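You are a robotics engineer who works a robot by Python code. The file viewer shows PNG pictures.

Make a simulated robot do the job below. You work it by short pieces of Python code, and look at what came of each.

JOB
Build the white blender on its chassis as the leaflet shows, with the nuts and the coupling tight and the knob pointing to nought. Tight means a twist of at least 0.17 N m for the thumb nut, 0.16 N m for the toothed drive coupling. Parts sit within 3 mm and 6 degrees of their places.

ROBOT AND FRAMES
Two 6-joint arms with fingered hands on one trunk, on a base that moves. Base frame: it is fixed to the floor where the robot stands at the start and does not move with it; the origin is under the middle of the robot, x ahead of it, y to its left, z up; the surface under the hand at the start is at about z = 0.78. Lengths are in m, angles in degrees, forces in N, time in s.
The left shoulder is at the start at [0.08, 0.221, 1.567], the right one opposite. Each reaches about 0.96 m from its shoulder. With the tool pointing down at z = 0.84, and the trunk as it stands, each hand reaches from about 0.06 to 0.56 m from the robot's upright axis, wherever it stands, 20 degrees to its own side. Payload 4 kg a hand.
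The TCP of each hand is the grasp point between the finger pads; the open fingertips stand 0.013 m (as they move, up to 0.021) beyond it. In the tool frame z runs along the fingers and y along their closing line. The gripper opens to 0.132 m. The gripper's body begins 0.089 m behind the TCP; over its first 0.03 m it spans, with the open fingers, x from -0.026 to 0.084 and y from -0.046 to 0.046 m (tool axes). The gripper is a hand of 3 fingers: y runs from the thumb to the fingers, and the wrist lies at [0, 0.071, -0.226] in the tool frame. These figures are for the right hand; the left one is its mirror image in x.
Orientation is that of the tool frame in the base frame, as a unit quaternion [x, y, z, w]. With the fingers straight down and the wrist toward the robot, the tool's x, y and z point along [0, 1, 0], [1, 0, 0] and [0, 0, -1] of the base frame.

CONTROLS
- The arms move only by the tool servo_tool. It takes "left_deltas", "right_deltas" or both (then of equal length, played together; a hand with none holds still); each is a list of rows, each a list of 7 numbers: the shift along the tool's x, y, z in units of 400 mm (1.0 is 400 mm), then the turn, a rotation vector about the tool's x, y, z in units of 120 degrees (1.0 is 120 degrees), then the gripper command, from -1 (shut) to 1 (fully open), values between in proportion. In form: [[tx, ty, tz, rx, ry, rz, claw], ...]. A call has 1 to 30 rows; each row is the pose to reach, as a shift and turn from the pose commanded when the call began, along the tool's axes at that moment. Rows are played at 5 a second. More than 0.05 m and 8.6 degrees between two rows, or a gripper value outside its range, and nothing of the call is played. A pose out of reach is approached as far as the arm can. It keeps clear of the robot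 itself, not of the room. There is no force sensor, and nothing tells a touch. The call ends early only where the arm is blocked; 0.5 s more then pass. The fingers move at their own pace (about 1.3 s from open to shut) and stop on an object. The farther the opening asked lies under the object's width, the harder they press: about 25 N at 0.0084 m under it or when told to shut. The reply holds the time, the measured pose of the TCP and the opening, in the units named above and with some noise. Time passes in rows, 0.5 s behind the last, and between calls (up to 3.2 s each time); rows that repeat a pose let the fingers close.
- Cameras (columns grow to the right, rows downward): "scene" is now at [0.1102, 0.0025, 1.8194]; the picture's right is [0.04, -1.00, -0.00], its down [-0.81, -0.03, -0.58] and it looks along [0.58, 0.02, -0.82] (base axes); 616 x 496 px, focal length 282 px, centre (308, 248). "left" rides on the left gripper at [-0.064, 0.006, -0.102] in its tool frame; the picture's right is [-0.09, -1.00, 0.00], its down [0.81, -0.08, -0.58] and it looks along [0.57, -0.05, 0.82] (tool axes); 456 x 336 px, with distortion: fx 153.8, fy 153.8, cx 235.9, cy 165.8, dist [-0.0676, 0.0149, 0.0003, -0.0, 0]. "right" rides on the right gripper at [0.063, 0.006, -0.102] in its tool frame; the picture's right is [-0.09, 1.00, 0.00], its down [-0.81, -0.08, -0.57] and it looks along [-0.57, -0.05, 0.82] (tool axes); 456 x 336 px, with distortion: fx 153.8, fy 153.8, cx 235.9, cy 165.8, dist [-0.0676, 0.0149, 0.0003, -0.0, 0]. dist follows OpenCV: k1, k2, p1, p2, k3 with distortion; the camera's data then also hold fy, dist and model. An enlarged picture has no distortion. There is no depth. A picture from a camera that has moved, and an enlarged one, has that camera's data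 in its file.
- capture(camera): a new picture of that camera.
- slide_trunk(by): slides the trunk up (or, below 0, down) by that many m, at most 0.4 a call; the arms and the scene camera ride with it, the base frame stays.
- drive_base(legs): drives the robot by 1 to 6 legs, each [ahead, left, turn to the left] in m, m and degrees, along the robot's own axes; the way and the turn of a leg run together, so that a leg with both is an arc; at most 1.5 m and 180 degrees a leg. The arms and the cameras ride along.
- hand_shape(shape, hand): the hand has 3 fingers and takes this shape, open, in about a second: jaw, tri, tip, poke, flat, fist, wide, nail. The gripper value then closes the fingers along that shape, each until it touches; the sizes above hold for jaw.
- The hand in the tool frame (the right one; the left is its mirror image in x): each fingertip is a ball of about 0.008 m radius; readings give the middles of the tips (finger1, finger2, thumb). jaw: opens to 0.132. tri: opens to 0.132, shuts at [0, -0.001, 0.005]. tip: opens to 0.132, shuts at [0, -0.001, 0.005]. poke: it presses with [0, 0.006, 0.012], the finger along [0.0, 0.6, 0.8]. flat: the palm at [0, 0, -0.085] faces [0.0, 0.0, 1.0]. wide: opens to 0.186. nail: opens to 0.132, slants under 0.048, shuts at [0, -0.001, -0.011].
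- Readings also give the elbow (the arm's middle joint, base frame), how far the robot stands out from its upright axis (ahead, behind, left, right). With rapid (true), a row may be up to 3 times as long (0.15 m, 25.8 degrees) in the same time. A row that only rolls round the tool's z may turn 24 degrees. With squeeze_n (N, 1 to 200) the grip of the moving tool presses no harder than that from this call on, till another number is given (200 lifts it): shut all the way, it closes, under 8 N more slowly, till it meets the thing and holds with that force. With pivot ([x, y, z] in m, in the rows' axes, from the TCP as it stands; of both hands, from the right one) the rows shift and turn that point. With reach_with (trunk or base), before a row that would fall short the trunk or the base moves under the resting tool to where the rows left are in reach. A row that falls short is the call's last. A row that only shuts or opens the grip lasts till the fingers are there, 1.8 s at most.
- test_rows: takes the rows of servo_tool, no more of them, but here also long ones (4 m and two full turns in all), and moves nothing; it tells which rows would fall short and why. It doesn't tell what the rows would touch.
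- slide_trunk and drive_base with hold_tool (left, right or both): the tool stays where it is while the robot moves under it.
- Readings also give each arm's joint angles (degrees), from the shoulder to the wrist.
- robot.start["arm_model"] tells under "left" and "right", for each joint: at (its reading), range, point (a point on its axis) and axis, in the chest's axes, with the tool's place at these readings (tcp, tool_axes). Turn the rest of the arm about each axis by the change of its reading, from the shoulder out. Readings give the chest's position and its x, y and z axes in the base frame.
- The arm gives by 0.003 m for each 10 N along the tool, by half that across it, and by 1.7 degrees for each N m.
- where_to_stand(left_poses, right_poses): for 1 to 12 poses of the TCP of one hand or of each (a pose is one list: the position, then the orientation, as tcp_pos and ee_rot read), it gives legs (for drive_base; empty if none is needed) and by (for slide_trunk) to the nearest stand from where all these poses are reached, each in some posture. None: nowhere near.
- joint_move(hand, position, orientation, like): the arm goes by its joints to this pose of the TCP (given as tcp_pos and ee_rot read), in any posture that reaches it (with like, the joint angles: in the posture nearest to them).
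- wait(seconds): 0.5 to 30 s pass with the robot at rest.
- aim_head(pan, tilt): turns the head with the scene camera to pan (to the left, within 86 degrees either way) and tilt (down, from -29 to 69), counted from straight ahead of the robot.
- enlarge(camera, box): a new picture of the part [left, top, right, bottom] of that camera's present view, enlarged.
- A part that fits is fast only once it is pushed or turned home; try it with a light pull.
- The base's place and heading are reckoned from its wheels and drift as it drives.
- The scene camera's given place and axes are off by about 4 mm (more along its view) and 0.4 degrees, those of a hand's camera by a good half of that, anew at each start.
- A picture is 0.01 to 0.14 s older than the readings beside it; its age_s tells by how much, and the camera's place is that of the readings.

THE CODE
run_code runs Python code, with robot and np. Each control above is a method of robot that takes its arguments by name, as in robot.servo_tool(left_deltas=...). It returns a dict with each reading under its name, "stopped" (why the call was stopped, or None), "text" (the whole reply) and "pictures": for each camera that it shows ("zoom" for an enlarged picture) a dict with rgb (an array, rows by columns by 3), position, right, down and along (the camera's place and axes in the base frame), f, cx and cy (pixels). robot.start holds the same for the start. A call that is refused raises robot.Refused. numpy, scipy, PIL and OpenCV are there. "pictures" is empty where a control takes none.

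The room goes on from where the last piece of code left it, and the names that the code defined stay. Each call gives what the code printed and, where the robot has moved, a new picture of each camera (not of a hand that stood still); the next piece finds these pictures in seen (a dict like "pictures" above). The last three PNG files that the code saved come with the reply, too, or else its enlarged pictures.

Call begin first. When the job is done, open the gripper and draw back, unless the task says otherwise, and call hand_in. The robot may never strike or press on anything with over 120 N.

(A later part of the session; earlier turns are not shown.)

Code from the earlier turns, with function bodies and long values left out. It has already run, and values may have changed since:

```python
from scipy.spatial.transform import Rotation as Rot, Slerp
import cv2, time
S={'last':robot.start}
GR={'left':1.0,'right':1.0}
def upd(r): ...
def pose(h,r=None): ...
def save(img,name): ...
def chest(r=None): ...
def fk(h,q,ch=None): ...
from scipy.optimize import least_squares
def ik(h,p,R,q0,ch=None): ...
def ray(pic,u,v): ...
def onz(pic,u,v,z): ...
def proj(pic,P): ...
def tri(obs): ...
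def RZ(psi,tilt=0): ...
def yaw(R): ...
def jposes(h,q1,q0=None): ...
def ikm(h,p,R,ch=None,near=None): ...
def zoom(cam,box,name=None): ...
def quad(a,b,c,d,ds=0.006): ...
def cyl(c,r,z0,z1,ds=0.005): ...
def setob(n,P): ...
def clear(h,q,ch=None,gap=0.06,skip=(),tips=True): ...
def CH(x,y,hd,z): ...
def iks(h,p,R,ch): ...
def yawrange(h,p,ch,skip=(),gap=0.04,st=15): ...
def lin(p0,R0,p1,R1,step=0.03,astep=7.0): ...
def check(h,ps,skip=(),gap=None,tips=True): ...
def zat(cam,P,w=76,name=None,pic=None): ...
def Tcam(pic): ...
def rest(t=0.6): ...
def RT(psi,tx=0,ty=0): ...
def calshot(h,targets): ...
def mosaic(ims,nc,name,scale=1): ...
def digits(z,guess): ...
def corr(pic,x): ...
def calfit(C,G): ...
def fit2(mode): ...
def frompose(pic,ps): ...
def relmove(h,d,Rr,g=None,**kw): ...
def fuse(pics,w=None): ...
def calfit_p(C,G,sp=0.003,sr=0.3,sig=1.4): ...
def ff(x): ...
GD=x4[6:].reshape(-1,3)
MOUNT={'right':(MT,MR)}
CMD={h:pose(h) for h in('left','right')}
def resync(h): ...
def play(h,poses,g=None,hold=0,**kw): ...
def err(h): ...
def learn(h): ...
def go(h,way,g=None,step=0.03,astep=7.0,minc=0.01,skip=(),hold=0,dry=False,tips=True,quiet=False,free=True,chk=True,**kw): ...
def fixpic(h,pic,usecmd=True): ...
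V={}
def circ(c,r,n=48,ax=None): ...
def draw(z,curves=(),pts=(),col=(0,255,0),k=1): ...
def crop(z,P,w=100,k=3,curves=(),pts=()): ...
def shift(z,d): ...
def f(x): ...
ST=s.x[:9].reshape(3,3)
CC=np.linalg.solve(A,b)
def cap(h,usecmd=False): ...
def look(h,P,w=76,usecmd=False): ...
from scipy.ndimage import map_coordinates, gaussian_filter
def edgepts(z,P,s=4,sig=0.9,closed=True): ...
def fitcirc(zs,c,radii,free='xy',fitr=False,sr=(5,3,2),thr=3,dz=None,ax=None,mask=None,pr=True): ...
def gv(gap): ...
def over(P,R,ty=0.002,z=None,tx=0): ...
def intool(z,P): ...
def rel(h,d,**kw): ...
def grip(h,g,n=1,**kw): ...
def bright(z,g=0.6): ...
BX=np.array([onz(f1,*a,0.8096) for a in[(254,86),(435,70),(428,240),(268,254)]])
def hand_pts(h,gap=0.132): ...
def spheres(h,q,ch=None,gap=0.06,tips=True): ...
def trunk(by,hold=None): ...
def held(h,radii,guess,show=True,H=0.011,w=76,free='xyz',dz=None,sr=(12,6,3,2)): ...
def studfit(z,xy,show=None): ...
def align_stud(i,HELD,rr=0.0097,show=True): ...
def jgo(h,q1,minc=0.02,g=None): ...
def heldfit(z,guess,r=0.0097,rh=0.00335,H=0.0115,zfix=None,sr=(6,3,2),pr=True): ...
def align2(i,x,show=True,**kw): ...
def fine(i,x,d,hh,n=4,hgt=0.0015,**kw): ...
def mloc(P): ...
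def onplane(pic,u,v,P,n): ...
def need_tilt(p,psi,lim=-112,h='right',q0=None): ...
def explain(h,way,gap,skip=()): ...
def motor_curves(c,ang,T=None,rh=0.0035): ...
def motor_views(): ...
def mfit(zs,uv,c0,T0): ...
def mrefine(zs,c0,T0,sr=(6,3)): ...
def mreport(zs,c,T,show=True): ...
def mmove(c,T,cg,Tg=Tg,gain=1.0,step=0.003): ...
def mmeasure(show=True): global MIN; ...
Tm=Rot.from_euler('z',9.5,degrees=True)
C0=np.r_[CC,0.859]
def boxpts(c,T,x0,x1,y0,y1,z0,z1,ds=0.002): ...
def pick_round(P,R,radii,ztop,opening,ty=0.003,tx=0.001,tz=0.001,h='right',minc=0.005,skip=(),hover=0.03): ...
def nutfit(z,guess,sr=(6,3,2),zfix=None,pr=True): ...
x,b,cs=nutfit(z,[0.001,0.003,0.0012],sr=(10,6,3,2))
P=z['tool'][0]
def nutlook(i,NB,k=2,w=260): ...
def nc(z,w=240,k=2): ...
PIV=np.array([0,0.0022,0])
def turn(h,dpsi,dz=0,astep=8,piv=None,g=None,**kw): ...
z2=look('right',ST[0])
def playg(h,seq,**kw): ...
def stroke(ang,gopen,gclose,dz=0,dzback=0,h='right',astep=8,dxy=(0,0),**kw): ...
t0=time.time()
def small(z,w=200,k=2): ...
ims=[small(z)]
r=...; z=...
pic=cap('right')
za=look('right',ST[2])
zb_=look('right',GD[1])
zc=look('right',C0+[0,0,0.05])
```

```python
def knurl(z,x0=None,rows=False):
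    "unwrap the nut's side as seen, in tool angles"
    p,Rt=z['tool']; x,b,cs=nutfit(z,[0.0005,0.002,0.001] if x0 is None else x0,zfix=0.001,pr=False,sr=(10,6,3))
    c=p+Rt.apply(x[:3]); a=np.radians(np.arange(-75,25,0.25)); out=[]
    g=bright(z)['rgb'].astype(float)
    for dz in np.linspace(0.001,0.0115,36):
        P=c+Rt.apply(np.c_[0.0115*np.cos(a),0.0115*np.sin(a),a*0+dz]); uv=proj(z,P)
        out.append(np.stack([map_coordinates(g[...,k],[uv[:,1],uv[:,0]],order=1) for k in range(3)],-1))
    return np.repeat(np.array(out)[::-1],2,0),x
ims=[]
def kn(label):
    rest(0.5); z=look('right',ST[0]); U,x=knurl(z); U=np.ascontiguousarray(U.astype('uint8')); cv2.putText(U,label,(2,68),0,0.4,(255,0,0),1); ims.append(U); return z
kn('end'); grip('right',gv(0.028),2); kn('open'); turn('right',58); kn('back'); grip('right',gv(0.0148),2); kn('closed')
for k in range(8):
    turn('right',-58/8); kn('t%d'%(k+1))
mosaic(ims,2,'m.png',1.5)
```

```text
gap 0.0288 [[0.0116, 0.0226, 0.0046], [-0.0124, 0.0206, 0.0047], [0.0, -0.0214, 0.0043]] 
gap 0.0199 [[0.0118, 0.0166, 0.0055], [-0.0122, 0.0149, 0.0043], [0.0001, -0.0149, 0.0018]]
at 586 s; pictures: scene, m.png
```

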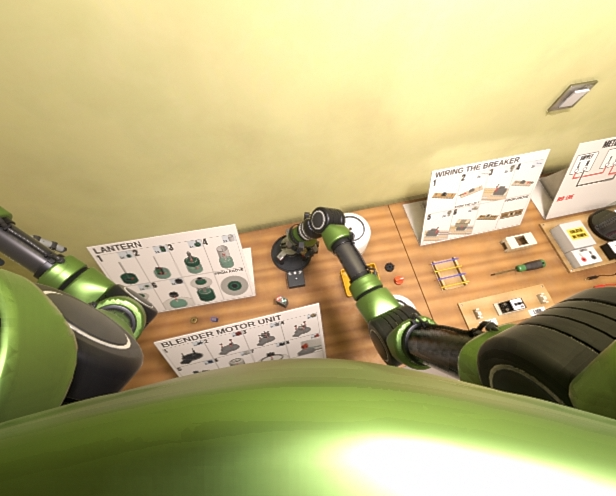

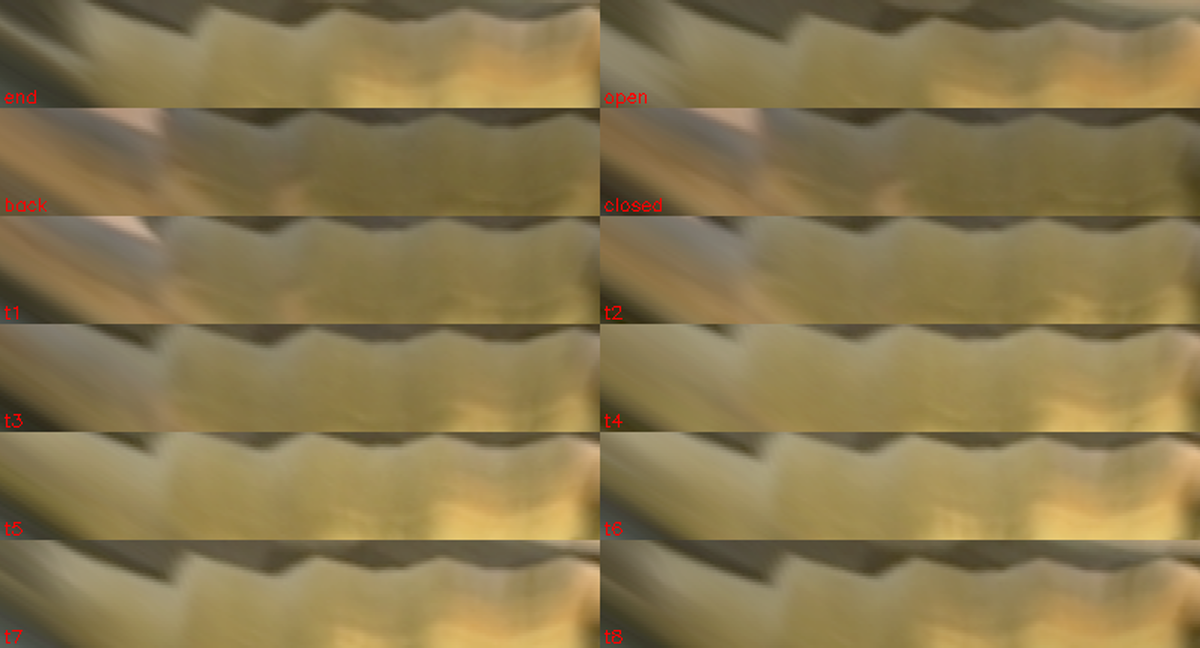

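```python
def stroke(ang,gopen,gclose,dz=0,dzback=0,h='right',astep=8,dxy=(0,0),**kw):
    p0,R0=CMD[h]; c=p0+R0.apply(PIV); n=int(np.ceil(abs(ang)/8.4)); m=int(np.ceil(abs(ang)/astep)); go_,gc=gv(gopen),gv(gclose); d0=np.r_[dxy,dzback]
    def P(a,d): R=Rot.from_euler('z',a,degrees=True)*R0; return (c+d-R.apply(PIV),R)
    seq=[(p0,R0,go_)]*2+[P(-ang*k/n,d0*k/n)+(go_,) for k in range(1,n+1)]; seq+=[seq[-1]]
    seq+=[P(-ang,d0)+(gc,)]*4; k0=len(seq); seq+=[P(-ang+ang*k/m,d0+[0,0,dz*k/m])+(gc,) for k in range(1,m+1)]
    if len(seq)>30: playg(h,seq[:k0],**kw); return playg(h,seq[k0:])
    return playg(h,seq,**kw)
def gray(pic): return cv2.cvtColor(np.ascontiguousarray(pic['rgb']),cv2.COLOR_RGB2GRAY).astype('float32')
def tracker(P,hw=16):
    pic=cap('right'); u,v=np.round(proj(pic,P)[0]).astype(int); u=int(np.clip(u,hw,455-hw)); v=int(np.clip(v,hw,335-hw)); T=gray(pic)[v-hw:v+hw,u-hw:u+hw]
    def f():
        g=gray(robot.capture(camera='right')['pictures']['right']); m=cv2.matchTemplate(g,T,cv2.TM_CCOEFF_NORMED); _,mx,_,loc=cv2.minMaxLoc(m)
        return loc[0]+hw-u,loc[1]+hw-v,round(mx,2)
    return f
def strokes(n,ang,gopen,gclose,dz,trk,P,every=4,lim=6,**kw):
    rest(0.3); ims=[small(look('right',P))]
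    for k in range(n):
        r=stroke(ang,gopen,gclose,dz=dz,**kw); s=trk(); e=err('right'); print(k,e[0],e[1][2],r['right_finger_gap'],s)
        bad=np.hypot(s[0],s[1])>lim
        if k%every==every-1 or bad: rest(0.4); z=look('right',P); ims.append(small(z))
        if bad: print('chassis moved?'); break
    print(pose('right')[0]); mosaic(ims,len(ims),'m.png',0.8)
trk=tracker(np.r_[ST[2][:2],0.855])
strokes(12,-58,0.027,0.0148,-0.00014,trk,ST[0])
```

```text
Traceback (most recent call last):
  File "code116", line 25, in <module>
    strokes(12,-58,0.027,0.0148,-0.00014,trk,ST[0])
    ~~~~~~~^^^^^^^^^^^^^^^^^^^^^^^^^^^^^^^^^^^^^^^^
  File "code116", line 17, in strokes
    rest(0.3); ims=[small(look('right',P))]
    ~~~~^^^^^
  File "code25", line 2, in rest
    def rest(t=0.6): return upd(robot.wait(seconds=t))
                                ~~~~~~~~~~^^^^^^^^^^^
Refused: 0.3 is not a number from 0.5 to 30
at 586 s; pictures: none, as the robot has not moved
```

```python
def rest(t=0.6): return upd(robot.wait(seconds=max(t,0.5)))
strokes(12,-58,0.027,0.0148,-0.00014,trk,ST[0])
```

```text
0 [-0.9  0.  -0.5] -0.02 0.0174 (0, 1, 0.99)
1 [-1.6  0.4  0.4] -0.25 0.0174 (-2, 0, 0.99)
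2 [-1.3  0.4 -0.2] 0.21 0.0172 (0, -1, 0.99)
3 [-0.1 -0.3  1. ] -0.25 0.018 (-1, 1, 0.98)
4 [-0.1 -0.1  1.3] -0.36 0.0167 (0, 2, 0.99)
5 [-0.3 -0.1  0.8] -0.02 0.0177 (-1, 0, 0.98)
6 [-0.2 -0.3  1.5] -0.02 0.0161 (0, 1, 0.98)
7 [ 0.1 -0.2  1.4] 0.1 0.0183 (0, 1, 0.99)
8 [-0.2 -0.2  1.3] 0.21 0.0175 (0, 0, 0.98)
9 [-3.5  0.4  0.9] 0.09 0.0154 (-2, -7, 0.96)
chassis moved?
[0.9814 0.08   0.8718]
at 653 s; pictures: scene, m.png
```

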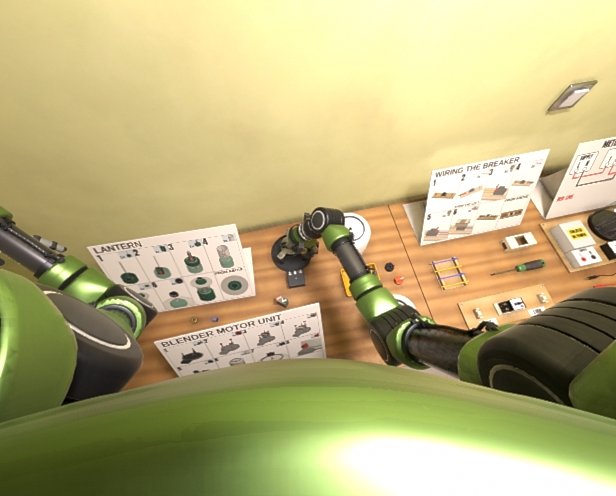

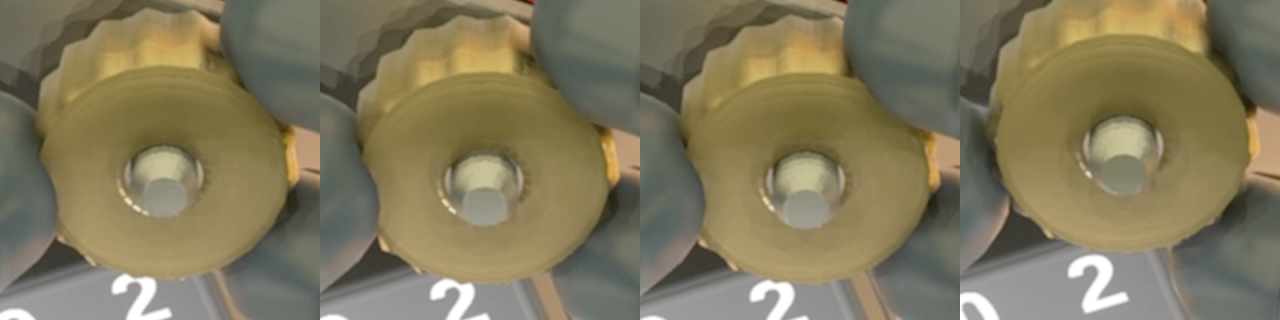

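```python
ims=[]
def kn(label,P=None):
    rest(0.5); z=look('right',ST[0] if P is None else P); U,x=knurl(z); U=np.ascontiguousarray(U.astype('uint8')); cv2.putText(U,label,(2,68),0,0.4,(255,0,0),1); ims.append(U)
    print(label,*err('right'),(x[:2]*1000).round(1),S['last']['right_fingertips']); return z
grip('right',gv(0.028),2); z0_=kn('open'); print(trk()); turn('right',25); kn('back'); grip('right',gv(0.0148),4); kn('closed')
for k in range(5):
    turn('right',-5); z=kn('t%d'%(k+1))
print(trk())
mosaic(ims,2,'m.png',1.5)
```

```text
gap 0.0287 [[0.0116, 0.0222, 0.0049], [-0.0117, 0.022, 0.0048], [0.0001, -0.0206, 0.0024]] 
open [-2.7 -3.   1.1] [-0.15  0.15 -0.36] [1.1 0.5] [[0.0116, 0.0222, 0.0049], [-0.0117, 0.022, 0.0048], [0.001, -0.0219, 0.0041]]
(-7, -5, 0.95)
back [ 0.1  1.  -1.3] [ 0.38  0.23 -0.05] [-2.3  2.8] [[0.0116, 0.0222, 0.0049], [-0.0117, 0.022, 0.0048], [0.0005, -0.0232, 0.0036]]
gap 0.0175 [[0.0124, 0.0166, 0.0046], [-0.012, 0.0141, 0.0041], [-0.0007, -0.0146, 0.0033]] 
closed [ 0.8 -0.5 -0.1] [ 0.38  0.23 -0.05] [-1.   2.9] [[0.0124, 0.0166, 0.0046], [-0.0117, 0.0144, 0.0049], [-0.0007, -0.0146, 0.0033]]
t1 [-0.1 -0.1  0.6] [ 0.13  0.4  -0.04] [-1.4  3.2] [[0.0129, 0.0175, 0.0051], [-0.0115, 0.0151, 0.0047], [-0.0004, -0.0156, 0.0045]]
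t2 [-0.1 -0.4  0.7] [ 0.06  0.16 -0.11] [0.7 2.6] [[0.0129, 0.0175, 0.0051], [-0.0115, 0.0151, 0.0047], [-0.0004, -0.0156, 0.0045]]
t3 [ 0.  -0.6  1. ] [ 0.06  0.27 -0.05] [0.9 2.3] [[0.0115, 0.0163, 0.0055], [-0.0115, 0.0151, 0.0047], [-0.0004, -0.0156, 0.0045]]
t4 [-1.1 -0.1  1.1] [0.07 0.6  0.37] [2.5 2.7] [[0.0123, 0.0174, 0.0051], [-0.0121, 0.0143, 0.0053], [-0.0004, -0.0156, 0.0045]]
t5 [-2.8  1.6 -1.3] [-0.03  0.26  0.44] [3.7 2.8] [[0.012, 0.0185, 0.0053], [-0.0115, 0.0117, 0.004], [0.0005, -0.0162, 0.0032]]
(-2, -9, 0.94)
at 666 s; pictures: scene, m.png
```

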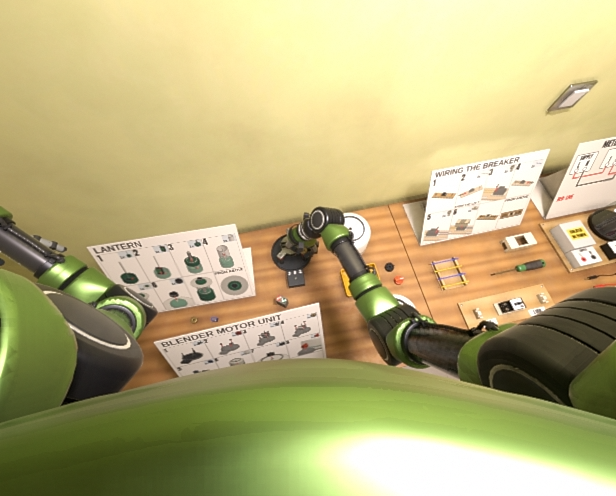

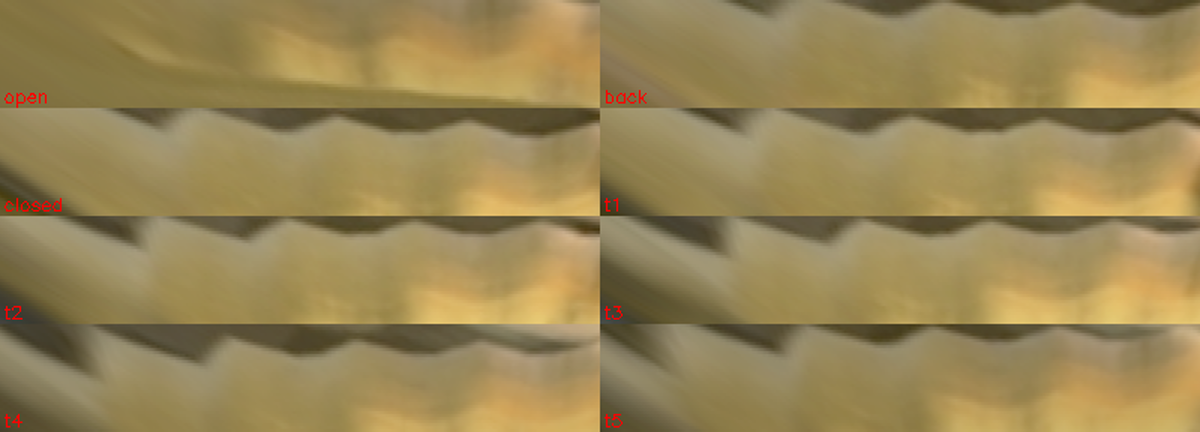

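```python
turn('right',12); grip('right',gv(0.028),2); turn('right',28); rest(0.6); print(*err('right'),yaw(CMD['right'][1]))
za=look('right',ST[2]); zb_=look('right',GD[1]); zc=look('right',ST[0])
mosaic([draw(bright(za),[circ(ST[2],0.002)]),draw(bright(zb_),[BX],list(GD)),draw(bright(zc),[circ(ST[0],0.002)])],3,'m.png')
```

```text
gap 0.028 [[0.0119, 0.0226, 0.0052], [-0.0124, 0.022, 0.0052], [-0.0006, -0.0223, 0.0043]] 
[ 0.2  0.6 -0.3] [ 0.01  0.18 -0.17] -55.02435994628266
at 671 s; pictures: scene, right, m.png
```

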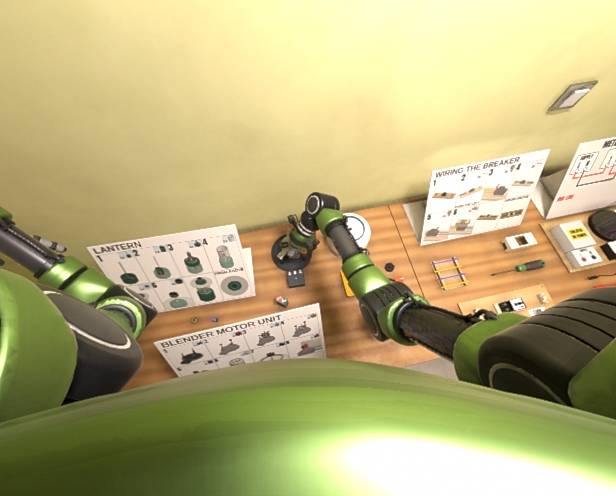

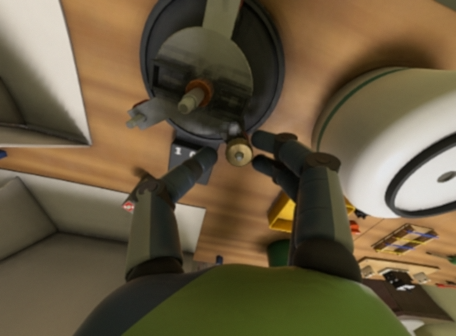

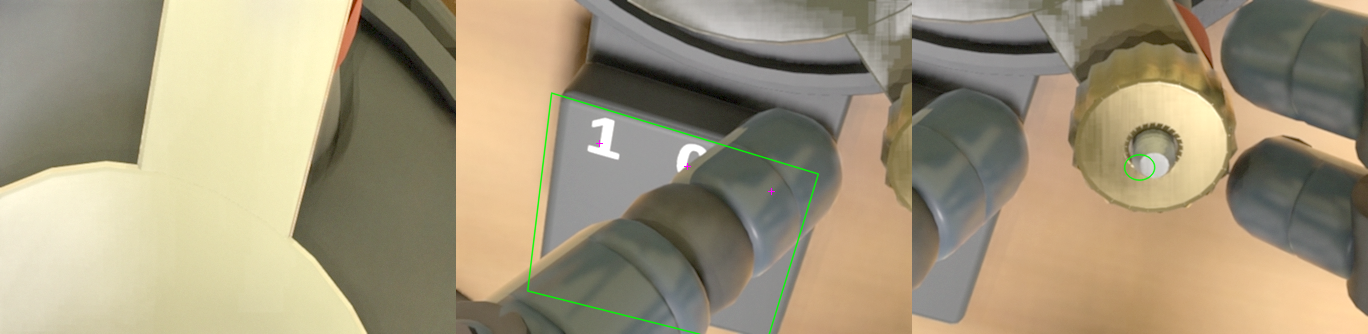

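```python
def centre_on_nut(i,ztop,tz=0.0,n=2):
    for k in range(n):
        z=look('right',ST[i]); c,_=fitcirc([bright(z)],np.r_[ST[i][:2],ztop],[0.0104,0.0036],sr=(20,10,5,3),pr=False); t=intool(z,c); print('nut in tool',(t*1000).round(2),c)
        d=t-[0.0005,0.0022,tz]
        if np.linalg.norm(d[:2])<0.0005 and abs(d[2])<0.001: break
        rel('right',z['tool'][1].apply(d*0.85),free=False,quiet=True,step=0.002)
    return z,c
z,c=centre_on_nut(0,0.8725,n=3); save(draw(bright(z),[circ(c,0.0104)]),'a.png')
def yawread():
    pic=robot.capture(camera='right')['pictures']['right']; Rc=Rot.from_matrix(Tcam(pic)[1])*MOUNT['right'][1].inv()
    return [round(float(np.degrees((R*CMD['right'][1].inv()).as_rotvec())[2]),2) for R in(pose('right')[1],Rc)]
def chassis_pose():
    z=look('right',GD[1],90); 
    return z
ims=[]; turn('right',5); grip('right',gv(0.011),4,squeeze_n=18); kn('closed'); print(yawread())
zs=[look('right',C0+[0,0,0.01],150)]
for k in range(5):
    turn('right',-4); z=kn('t%d'%(k+1)); print('   yaw',yawread())
zs.append(look('right',C0+[0,0,0.01],150))
mosaic(ims,2,'m.png',1.5)
mosaic([draw(bright(z),[circ(P,0.002) for P in ST]+[BX,circ(C0,0.0352)]) for z in zs],2,'b.png',1.4)
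```

```text
nut in tool [ 1.14  4.33 -1.97] [0.9865 0.0778 0.8725]
nut in tool [ 1.13  2.28 -0.13] [0.9869 0.0778 0.8725]
nut in tool [ 0.78  2.74 -0.78] [0.9866 0.0776 0.8725]
gap 0.0167 [[0.0122, 0.0146, 0.004], [-0.0133, 0.0142, 0.0038], [0.0001, -0.0151, 0.0034]] 
closed [-1.4  0.2 -1.2] [-0.15  0.25  0.01] [-3.2  1.9] [[0.0122, 0.0146, 0.004], [-0.0133, 0.0142, 0.0038], [0.0001, -0.0151, 0.0034]]
[0.01, 0.05]
t1 [-1.3  0.2 -0.9] [0.01 0.54 0.02] [-3.4  1.9] [[0.0126, 0.0138, 0.0036], [-0.0133, 0.0142, 0.0038], [0.0001, -0.0151, 0.0034]]
   yaw [0.02, 0.05]
t2 [-1.3  0.3 -1. ] [0.06 0.43 0.07] [-3.3  2.1] [[0.0126, 0.0138, 0.0036], [-0.0133, 0.0142, 0.0038], [0.0001, -0.0151, 0.0034]]
   yaw [0.07, 0.05]
t3 [-1.3  0.4 -0.7] [0.05 0.53 0.26] [-3.4  2.1] [[0.0126, 0.0138, 0.0036], [-0.0133, 0.0142, 0.0038], [0.0001, -0.0151, 0.0034]]
   yaw [0.26, 0.32]
t4 [-0.4  0.6  0.1] [-0.11  0.26  0.15] [-3.1  2. ] [[0.0126, 0.0138, 0.0036], [-0.0133, 0.0142, 0.0038], [0.0001, -0.0151, 0.0034]]
   yaw [0.15, 0.31]
t5 [-0.2  0.4  0.5] [0.11 0.41 0.17] [-3.3  2. ] [[0.0126, 0.0138, 0.0036], [-0.0133, 0.0142, 0.0038], [0.0003, -0.0154, 0.0043]]
   yaw [0.17, 0.28]
at 683 s; pictures: scene, right, a.png, m.png, b.png
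```

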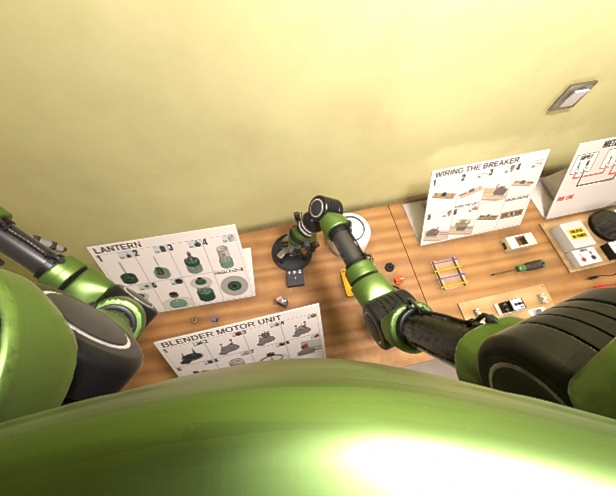

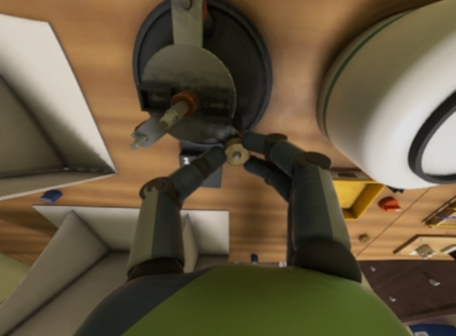

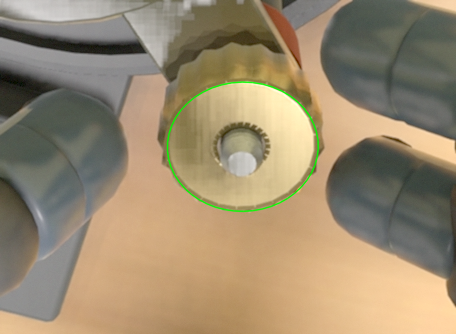

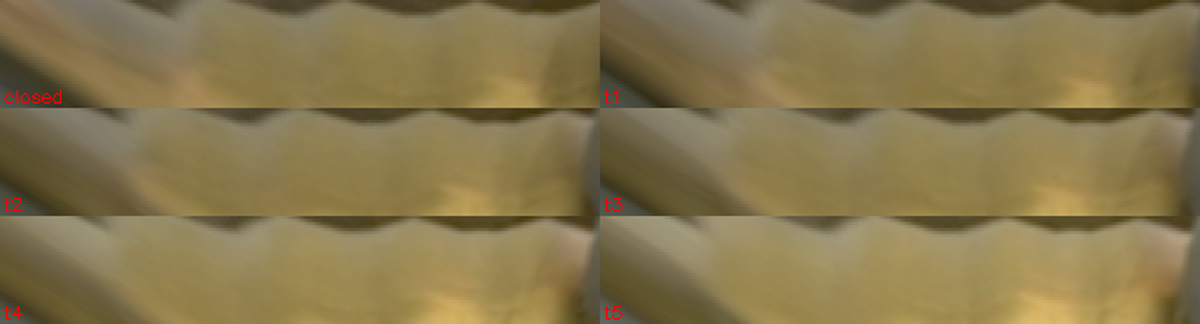

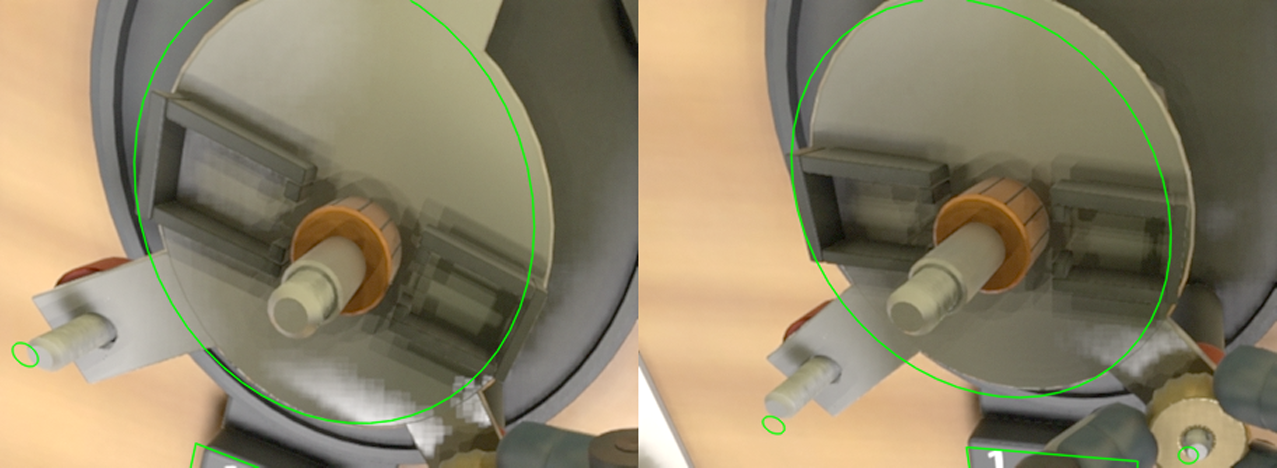

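```python
turn('right',7); grip('right',gv(0.028),2,squeeze_n=10)
rel('right',[0,0,0.04],step=0.01)
go('right',[([0.985,0.11,0.96],RT(-80))],g=gv(0.085))
def chassis_fit(show=True):
    "rigid planar fit of the chassis from the digits and whatever else is clear"
    global GD,ST,CC,BX,C0,Tm
    z=look('right',GD[1],76); uv=digits(z,GD); W=np.array([onz(z,*a,GD[1][2]) for a in uv]); return z,W
z,W=chassis_fit(); print((W-GD)*1000)
V['k']=[look('right',np.r_[P[:2],0.87]) for P in ST]+[look('right',C0+[0,0,0.04])]
mosaic([crop(bright(z),P,160,2,[circ(P,0.002)]) for z,P in zip(V['k'],list(ST)+[C0+[0,0,0.05]])],4,'m.png')
```

```text
gap 0.0284 [[0.012, 0.0206, 0.0049], [-0.012, 0.0211, 0.0058], [-0.0001, -0.0229, 0.0037]] 
err [ 1.5  0.8 -0.6] [-0.    0.28 -0.15] gap 0.0284
check ((0.038, 'shaft', 'hand0'), 0.0, 7, array([-26.,  11.,   0.,  88.,  38., -87., 108.]))
err [ 0.2 -0.8  1.8] [ 0.09  0.24 -0.02] gap 0.0847
[[4.7696 1.2229 0.0728]
 [3.9726 1.0768 0.    ]
 [3.1912 0.9775 0.0361]]
at 690 s; pictures: scene, right, m.png
```

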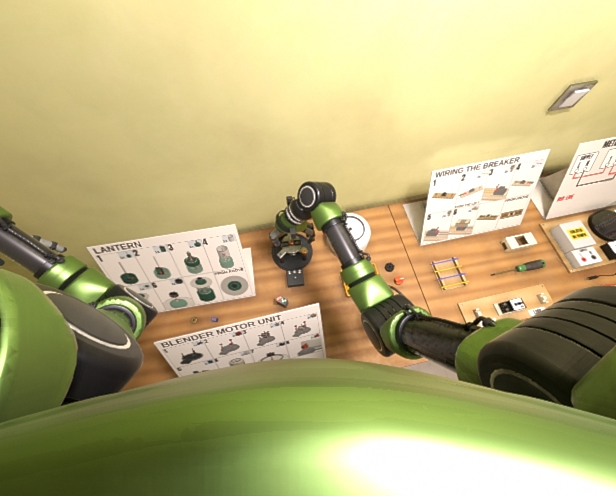

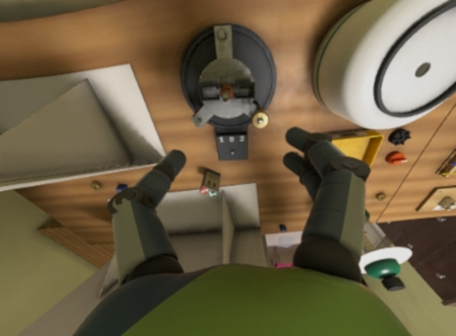

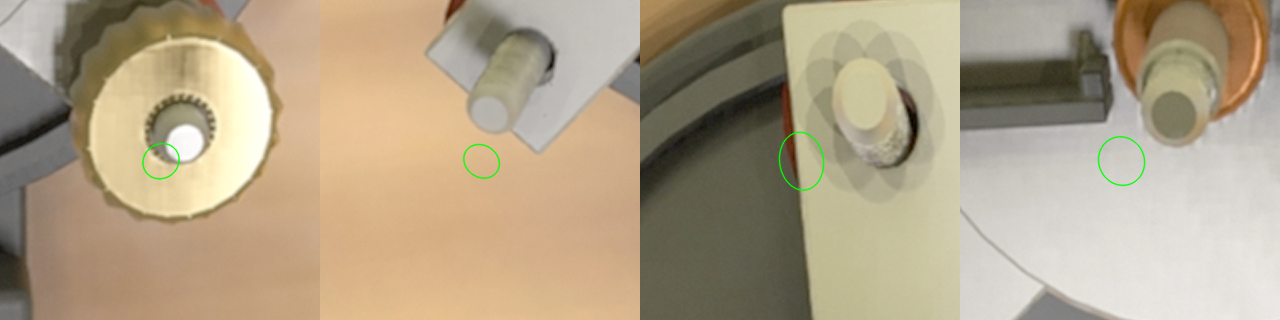

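```python
CH0=dict(ST=ST.copy(),GD=GD.copy(),BX=BX.copy(),CC=CC.copy()); CHP=np.zeros(3)
def set_chassis(x):
    global GD,ST,CC,BX,C0,Tm,CHP
    CHP=np.array(x); D=Rot.from_euler('z',x[2],degrees=True); c=np.r_[CH0['CC'],0]
    tf=lambda P:D.apply(P-c)+c+[x[0],x[1],0]
    GD,ST,BX=tf(CH0['GD']),tf(CH0['ST']),tf(CH0['BX']); CC=CH0['CC']+x[:2]; C0=np.r_[CC,0.859]; Tm=Rot.from_euler('z',9.5+x[2],degrees=True)
    setob('chassis',np.vstack([cyl(CC,0.08,0.78,0.795),quad(*BX)]+[cyl(c,0.01,0.79,0.855) for c in ST]))
    setob('holders',np.vstack([boxpts(C0,Tm,-0.009,0.009,0.012*s,0.0355*s,0,0.012) for s in(1,-1)]))
    setob('shaft',np.vstack([cyl(CC,0.008,0.859,0.875,0.002),cyl(CC,0.004,0.875,0.91,0.002)]))
def rigid(P0,P1):
    c=np.r_[CH0['CC'],0]
    o=least_squares(lambda x:((Rot.from_euler('z',x[2],degrees=True).apply(P0-c)+c+[x[0],x[1],0])-P1)[:,:2].ravel()*1000,np.zeros(3),x_scale=[.001,.001,1]); print('pose',o.x,'res mm',o.fun.round(2)); return o.x
tips=np.array([onz(z,*(proj(z,P)[0]+np.array(o)/2),P[2]) for z,P,o in zip(V['k'],ST,[(22,-19),(6,-49),(63,-68)])])
sh=onz(V['k'][3],*(proj(V['k'][3],C0+[0,0,0.05])[0]+np.array([55,-47])/2),0.909)
set_chassis(rigid(np.vstack([CH0['ST'],CH0['GD']]),np.vstack([tips,W]))); print(CC,sh)
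N2=np.array([0.781,-0.3165,0.793])
setob('motorplate',np.vstack([cyl(CC,0.036,0.80,0.859)]))
c_,A=chest()
for bz in(1.58,1.533):
    print(bz,[ (psi,round(e),clear('right',q,ch,0.038)) for ch in[(np.r_[c_[:2],bz],A)] for psi in(-150,-120,-90,-60,-30,0,150,180) for q,e in[iks('right',N2+[0,0,0.002],RZ(psi),ch)]])
```

```text
pose [ 0.0045 -0.0031 -2.6334] res mm [ 0.07  0.33  0.34 -0.08 -0.19 -0.02 -0.01 -0.07 -0.07 -0.07 -0.15 -0.09]
[1.0185 0.1236] [1.0181 0.1221 0.909 ]
1.58 [(-150, 0, (0.02, 'lantern', 'hand15')), (-120, 0, (0.02, 'lantern', 'hand15')), (-90, 0, (0.015, 'lantern', 'hand6')), (-60, 0, (0.014, 'lantern', 'hand6')), (-30, 0, (0.02, 'lantern', 'hand15')), (0, 0, (0.006, 'lantern', 'hand16')), (150, 0, (0.003, 'lantern', 'hand17')), (180, 0, (0.012, 'lantern', 'hand17'))]
1.533 [(-150, 0, (0.02, 'lantern', 'hand15')), (-120, 0, (0.02, 'lantern', 'hand15')), (-90, 0, (0.015, 'lantern', 'hand6')), (-60, 0, (0.014, 'lantern', 'hand6')), (-30, 0, (0.02, 'lantern', 'hand15')), (0, 0, (0.006, 'lantern', 'hand16')), (150, 0, (0.003, 'lantern', 'hand17')), (180, 0, (0.012, 'lantern', 'hand17'))]
at 690 s; pictures: none, as the robot has not moved
```

```python
grip('right',gv(0.038),1); R=RZ(-135)
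way=[([0.95,-0.05,0.97],RT(-95)),([0.90,-0.30,0.97],RT(-120)),([0.84,-0.34,0.94],R),(over(N2,R,z=0.87),R)]
explain('right',way,0.038)
go('right',way)
z=look('right',N2,100); save(draw(bright(z),[circ(N2,0.0107)]),'m.png'); V['n2']=z
```

```text
gap 0.0381 [[0.0112, 0.0265, 0.0056], [-0.0121, 0.0275, 0.0056], [-0.0001, -0.0265, 0.0042]] 
[ 0.95 -0.05  0.97] (0.051, 'shaft', 'hand0') 0.0 [ -7.  -4.   0. 107.  39. -93. 107.]
[ 0.9  -0.3   0.97] (0.082, 'lantern', 'hand2') 0.0 [  36.   -6.    0.  109.   41. -104.   94.]
[ 0.84 -0.34  0.94] (0.092, 'lantern', 'hand6') 0.0 [ 49. -12.   0. 109.  40. -98.  92.]
[ 0.782 -0.315  0.87 ] (0.024, 'lantern', 'hand15') 0.0 [ 55. -19.   0. 104.  39. -92.  79.]
check ((0.024, 'lantern', 'hand15'), 0.0, 5, array([ 55., -19.,   0., 104.,  39., -92.,  79.]))
err [-0.1 -0.4  1.7] [ 0.19  0.17 -0.03] gap 0.0381
at 697 s; pictures: scene, right, m.png
```

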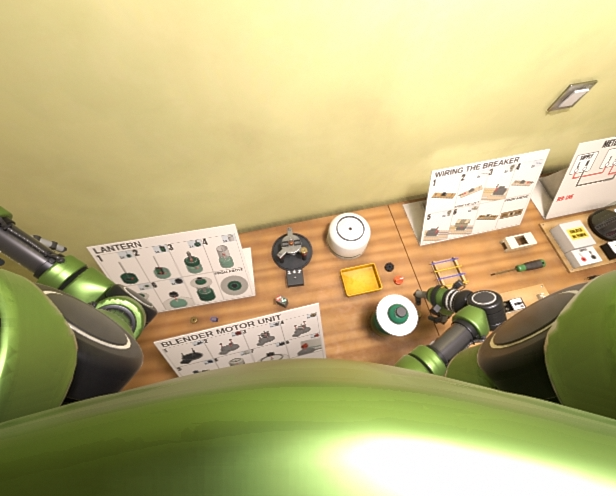

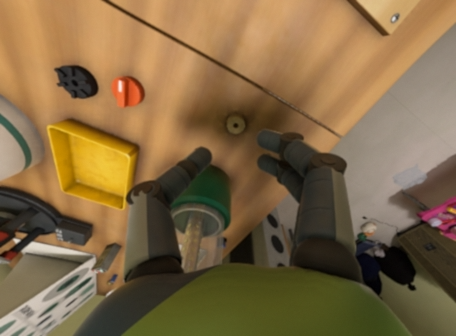

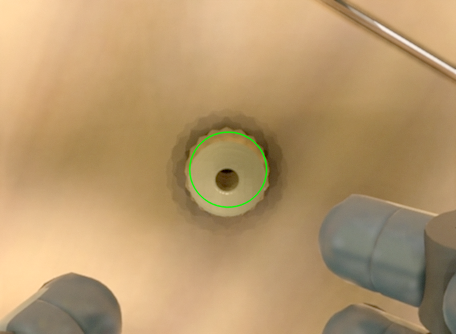

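```python
N2=onz(V['n2'],227,180,0.795); print(N2)
d=pick_round(N2,R,[0.0105,0.0035],0.795,0.038,ty=0.0022,tx=0.0005,tz=-0.0006,minc=0.012); print(d)
assert np.linalg.norm(d[:2])<0.003
rel('right',d*[0.8,0.8,1],step=0.004,free=False)
grip('right',gv(0.026),2,squeeze_n=10)
grip('right',gv(0.0150),4)
rel('right',[0,0,0.005],step=0.003); r=rest(1.5); print(r['right_fingertips'])
rel('right',[0,0,0.02],step=0.006)
z=look('right',CMD['right'][0]); x,b,cs=nutfit(z,[0.0005,0.002,0.0],sr=(10,6,3,2),zfix=0.0); P=z['tool'][0]
mosaic([crop(bright(z),P-[0,0,0.004],240,2),crop(bright(z),P-[0,0,0.004],240,2,cs)],2,'m.png')
```

```text
[ 0.7799 -0.3148  0.795 ]
check ((0.009, 'lantern', 'hand15'), 0.0, 3, array([ 55., -18.,   0.,  95.,  39., -86.,  74.]))
Traceback (most recent call last):
  File "code124", line 3, in <module>
    d=pick_round(N2,R,[0.0105,0.0035],0.795,0.038,ty=0.0022,tx=0.0005,tz=-0.0006,minc=0.012); print(d)
  File "code102", line 8, in pick_round
    go(h,[(over(P,R,ty,z=P[2]+hover+0.015,tx=tx),R),(over(P,R,ty,z=P[2]+hover,tx=tx),R)],g=gv(opening),step=0.02,minc=minc,skip=skip)
    ~~^^^^^^^^^^^^^^^^^^^^^^^^^^^^^^^^^^^^^^^^^^^^^^^^^^^^^^^^^^^^^^^^^^^^^^^^^^^^^^^^^^^^^^^^^^^^^^^^^^^^^^^^^^^^^^^^^^^^^^^^^^^^^^^
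  File "code33", line 45, in go
    if c[0][0]<minc or c[1]>1: raise Exception('path not clear')
                               ^^^^^^^^^^^^^^^^^^^^^^^^^^^^^^^^^
Exception: path not clear
at 697 s; pictures: none, as the robot has not moved
```

```python
d=pick_round(N2,R,[0.0105,0.0035],0.795,0.038,ty=0.0022,tx=0.0005,tz=-0.0006,minc=0.006); print(d)
assert np.linalg.norm(d[:2])<0.003
rel('right',d*[0.8,0.8,1],step=0.004,free=False)
grip('right',gv(0.026),2,squeeze_n=10)
grip('right',gv(0.0150),4)
rel('right',[0,0,0.005],step=0.003); r=rest(1.5); print(r['right_fingertips'])
rel('right',[0,0,0.02],step=0.006)
z=look('right',CMD['right'][0]); x,b,cs=nutfit(z,[0.0005,0.002,0.0],sr=(10,6,3,2),zfix=0.0); P=z['tool'][0]
mosaic([crop(bright(z),P-[0,0,0.004],240,2),crop(bright(z),P-[0,0,0.004],240,2,cs)],2,'m.png')
```

```text
check ((0.009, 'lantern', 'hand15'), 0.0, 3, array([ 55., -18.,   0.,  95.,  39., -86.,  74.]))
err [ 0.1  0.  -0.1] [ 0.19  0.17 -0.03] gap 0.0381
c [ 0.7797 -0.3154  0.795 ] r [10.5  3.5] medres 0.67 n 99
[ 1.4894  1.743  29.0382]
check ((0.01, 'lantern', 'hand15'), 0.0, 2, array([ 55., -17.,   0.,  90.,  40., -84.,  72.]))
err [-0.7  1.5  0.1] [ 0.19  0.17 -0.03] gap 0.0381
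c [ 0.7798 -0.3141  0.795 ] r [10.5  3.5] medres 0.49 n 80
[0.4194 3.2235 9.6875]
[-0.0008 -0.0007 -0.0103]
err [0.1 0.7 0. ] [ 0.22 -0.02 -0.02] gap 0.0381
gap 0.0254 [[0.012, 0.021, 0.0061], [-0.0119, 0.0218, 0.0061], [0.0004, -0.0229, 0.0036]] 
gap 0.0161 [[0.0121, 0.0152, 0.0054], [-0.0114, 0.0148, 0.005], [0.0, -0.0161, 0.0037]] 
err [-0.7  1.5 -0.6] [ 0.15  0.13 -0.02] gap 0.0164
[[0.0121, 0.0152, 0.0054], [-0.0122, 0.014, 0.0051], [0.0, -0.0161, 0.0037]]
err [ 0.1 -0.1 -0.8] [ 0.12  0.11 -0.02] gap 0.0167
top [ 0.2   1.59 -0.01] tilt [1.1 0.4] bottom [ 0.26  1.39 10.48]
at 709 s; pictures: scene, right, m.png
```

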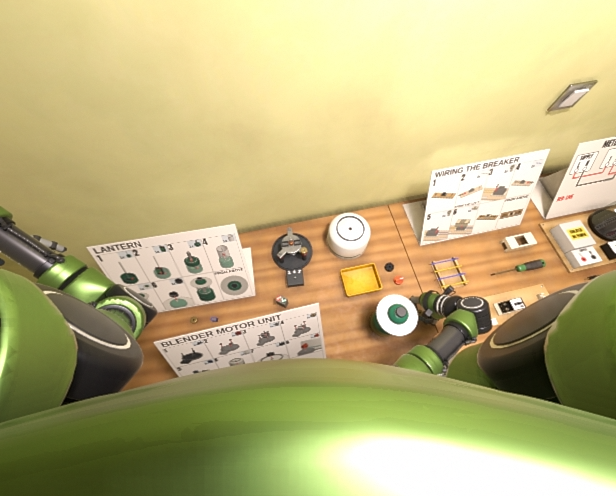

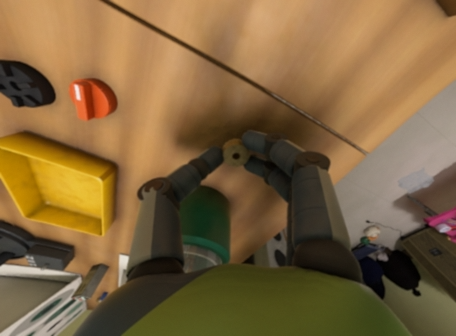

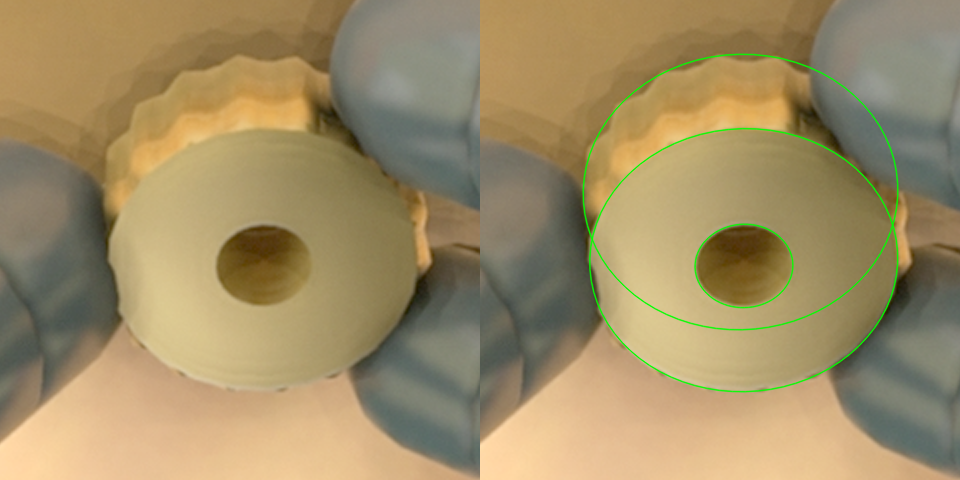

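```python
NB=np.array([0.0,0.0015,0.0125]); R=RZ(150); tgt=ST[2]+[0,0,0.027]-R.apply(NB)
way=[([0.84,-0.34,0.85],RT(-130)),([0.90,-0.29,0.86],RT(-110)),([0.905,-0.13,0.86],RT(-60,-4)),([0.905,-0.09,0.86],RT(-10,-10)),([0.905,-0.07,0.86],RT(40,-12)),([0.91,-0.05,0.87],RT(90,-4)),([0.94,0.0,0.90],RT(125)),([0.99,0.05,0.935],RT(145)),([1.06,0.10,0.93],R),(tgt+[0,0,0.005],R),(tgt,R)]
explain('right',way,0.02)
```

```text
[ 0.84 -0.34  0.85] (0.018, 'lantern', 'hand15') 0.0 [ 49.  -9.   0.  92.  39. -90.  79.]
[ 0.9  -0.29  0.86] (0.059, 'lantern', 'hand15') 0.0 [ 34.  -4.   0.  89.  39. -95.  76.]
[ 0.905 -0.13   0.86 ] (0.038, 'tray', 'hand0') 0.0 [   3.   -5.    0.   90.   31. -105.   60.]
[ 0.905 -0.09   0.86 ] (0.036, 'tray', 'hand0') 0.0 [ -11.   -4.    0.   90.   11. -114.   23.]
[ 0.905 -0.07   0.86 ] (0.035, 'tray', 'hand0') 1.4 [ -18.   -4.    0.   91.  -11. -112.  -24.]
[ 0.91 -0.05  0.87] (0.037, 'tray', 'hand0') 0.0 [ -27.   -2.    0.   90.  -32. -103.  -66.]
[0.94 0.   0.9 ] (0.05, 'leafB', 'fore') 0.0 [-35.  -0.   0.  91. -40. -91. -91.]
[0.99  0.05  0.935] (0.052, 'leafB', 'fore') 0.0 [ -36.    7.    0.   89.  -38.  -83. -108.]
[1.06 0.1  0.93] (0.014, 'shaft', 'hand2') 0.0 [ -36.   20.    0.   70.  -37.  -75. -109.]
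[1.075 0.129 0.921] (0.016, 'shaft', 'hand1') 0.0 [ -38.   26.    0.   60.  -38.  -72. -105.]
[1.075 0.129 0.916] (0.016, 'shaft', 'hand4') 0.0 [ -38.   26.    0.   59.  -39.  -72. -104.]
at 709 s; pictures: none, as the robot has not moved
```

```python
way[3]=(way[3][0],RT(-10,-14)); way[4]=(way[4][0],RT(40,-16))
go('right',way,step=0.02,astep=6,minc=0.008)
def nutlook0(i,NB,h='right'):
    z=look(h,ST[i]+[0,0,0.006]); p,Rt=z['tool']; hb=p+Rt.apply(NB); top=hb+[0,0,0.0125]; tip=np.r_[hb[:2],ST[i][2]]; base=np.r_[hb[:2],0.859]
    cs=[circ(top,0.0107),circ(top,0.0034),circ(tip,0.0019),circ(base,0.003)]
    mosaic([crop(bright(z),ST[i]+[0,0,0.006],280,2),crop(bright(z),ST[i]+[0,0,0.006],280,2,cs)],2,'m.png')
    a=proj(z,np.array([tip,tip+Rt.apply([0.001,0,0]),tip+Rt.apply([0,0.001,0])]))
    print('model stud - held, tool',(Rt.inv().apply(ST[i]-hb)*1000).round(2),'px/mm x',((a[1]-a[0])*2).round(1),'y',((a[2]-a[0])*2).round(1))
    return z
z=nutlook0(2,NB)
```

```text
check ((0.014, 'shaft', 'hand2'), 0.0, 5, array([ -38.,   26.,    0.,   59.,  -39.,  -72., -104.]))
err [ 0.4  0.6 -0.6] [ 0.02 -0.26  0.  ] gap 0.015
model stud - held, tool [ 0.84 -0.68 26.76] px/mm x [ -1.1 -10.6] y [11.3 -1. ]
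at 724 s; pictures: scene, right, m.png
```

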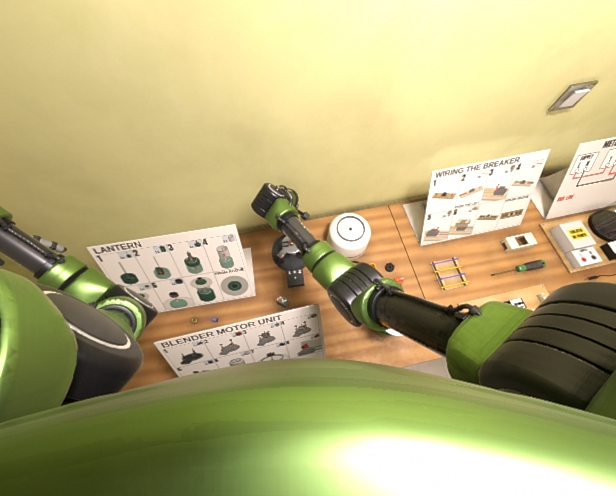

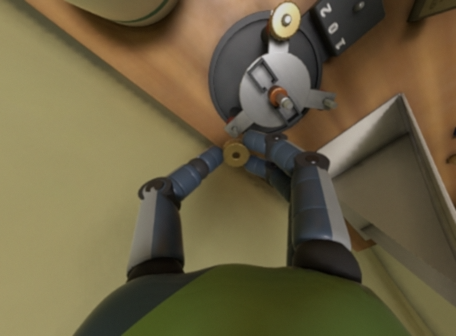

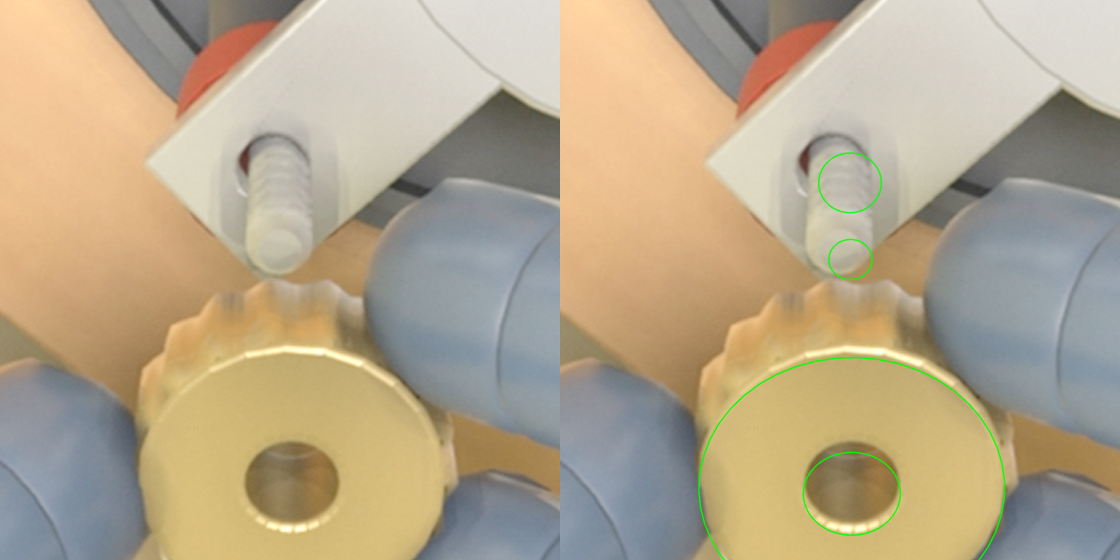

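```python
NB=np.array([0.0001,0.0016,0.0140])
rel('right',R.apply([0.0008,-0.001,0.022]),step=0.008)
z=nutlook0(2,NB)
```

```text
err [-0.9 -0.4  1.3] [ 0.01 -0.2   0.  ] gap 0.015
model stud - held, tool [-0.9   0.65  3.9 ] px/mm x [ -1.2 -11.5] y [12.8 -1.1]
at 726 s; pictures: scene, right, m.png
```

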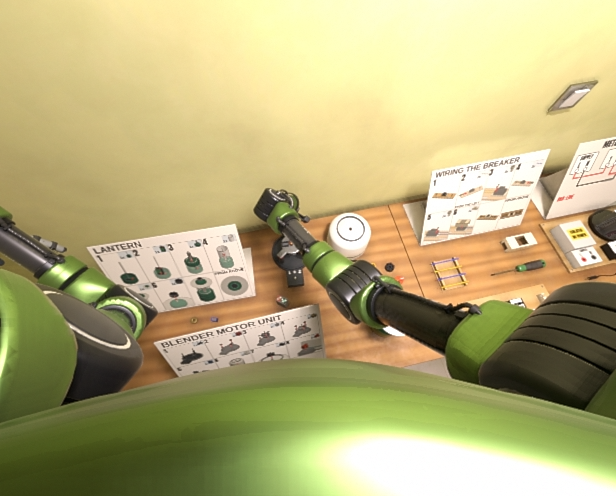

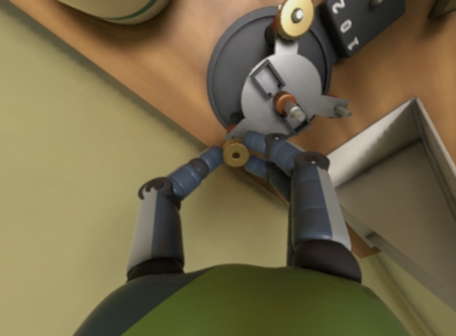

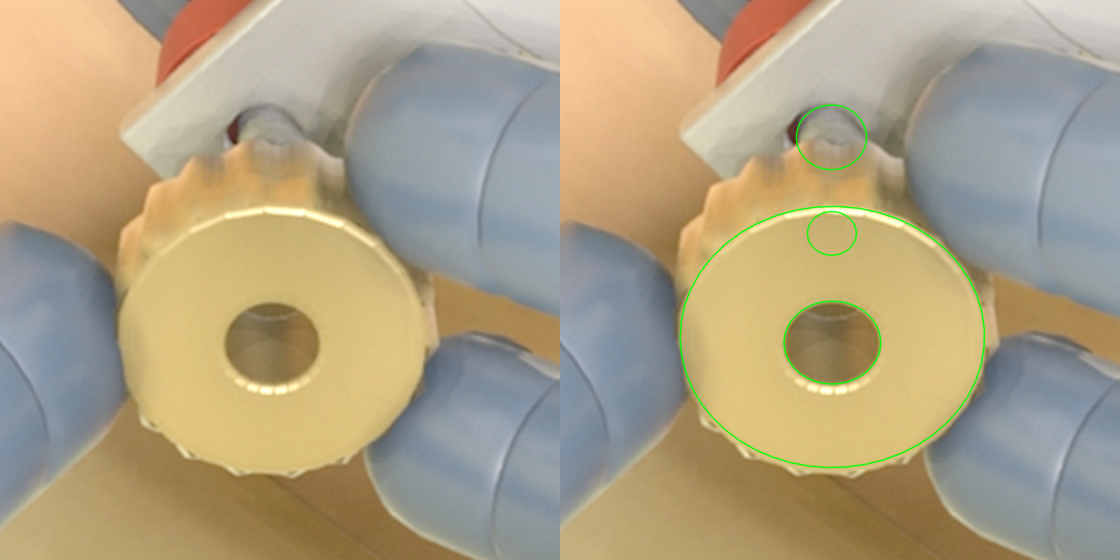

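```python
def nc(z,w=240,k=2):
    p,Rt=z['tool']; top=p+Rt.apply(NB-[0,0,0.0125]); return crop(bright(z),top-[0,0,0.004],w,k,[circ(top,0.0108)])
def slide_on(i,h='right',steps=(0.007,0.003,0.003,0.002,0.0015,0.0015,0.0015)):
    ims=[]; e0=err(h)[0][2]
    for s in steps:
        rel(h,[0,0,-s],step=0.001,free=False,quiet=True); z=look(h,ST[i]); e=err(h)[0]; print(z['tool'][0],e); ims.append(nc(z,200))
        if z['tool'][0][2]-CMD[h][0][2]>0.0024: break
    mosaic(ims,4,'m.png',0.8)
rel('right',R.apply([-0.0003,0.0001,0]),quiet=True)
slide_on(2)
```

```text
[1.0752 0.1287 0.885 ] [-0.2 -0.5 -2.2]
[1.0758 0.1287 0.8835] [ 0.3 -0.4 -0.5]
[1.0754 0.1288 0.8812] [-0.3 -0.6  0.2]
[1.0755 0.1289 0.8775] [ 0.1 -0.9 -1.6]
[1.0756 0.1287 0.8774] [ 0.4 -0.1  0.4]
[1.0749 0.1288 0.8757] [ 0.1 -0.9  0.5]
[1.0758 0.1286 0.8742] [ 0.3 -0.4 -0.3]
at 738 s; pictures: scene, right, m.png
```

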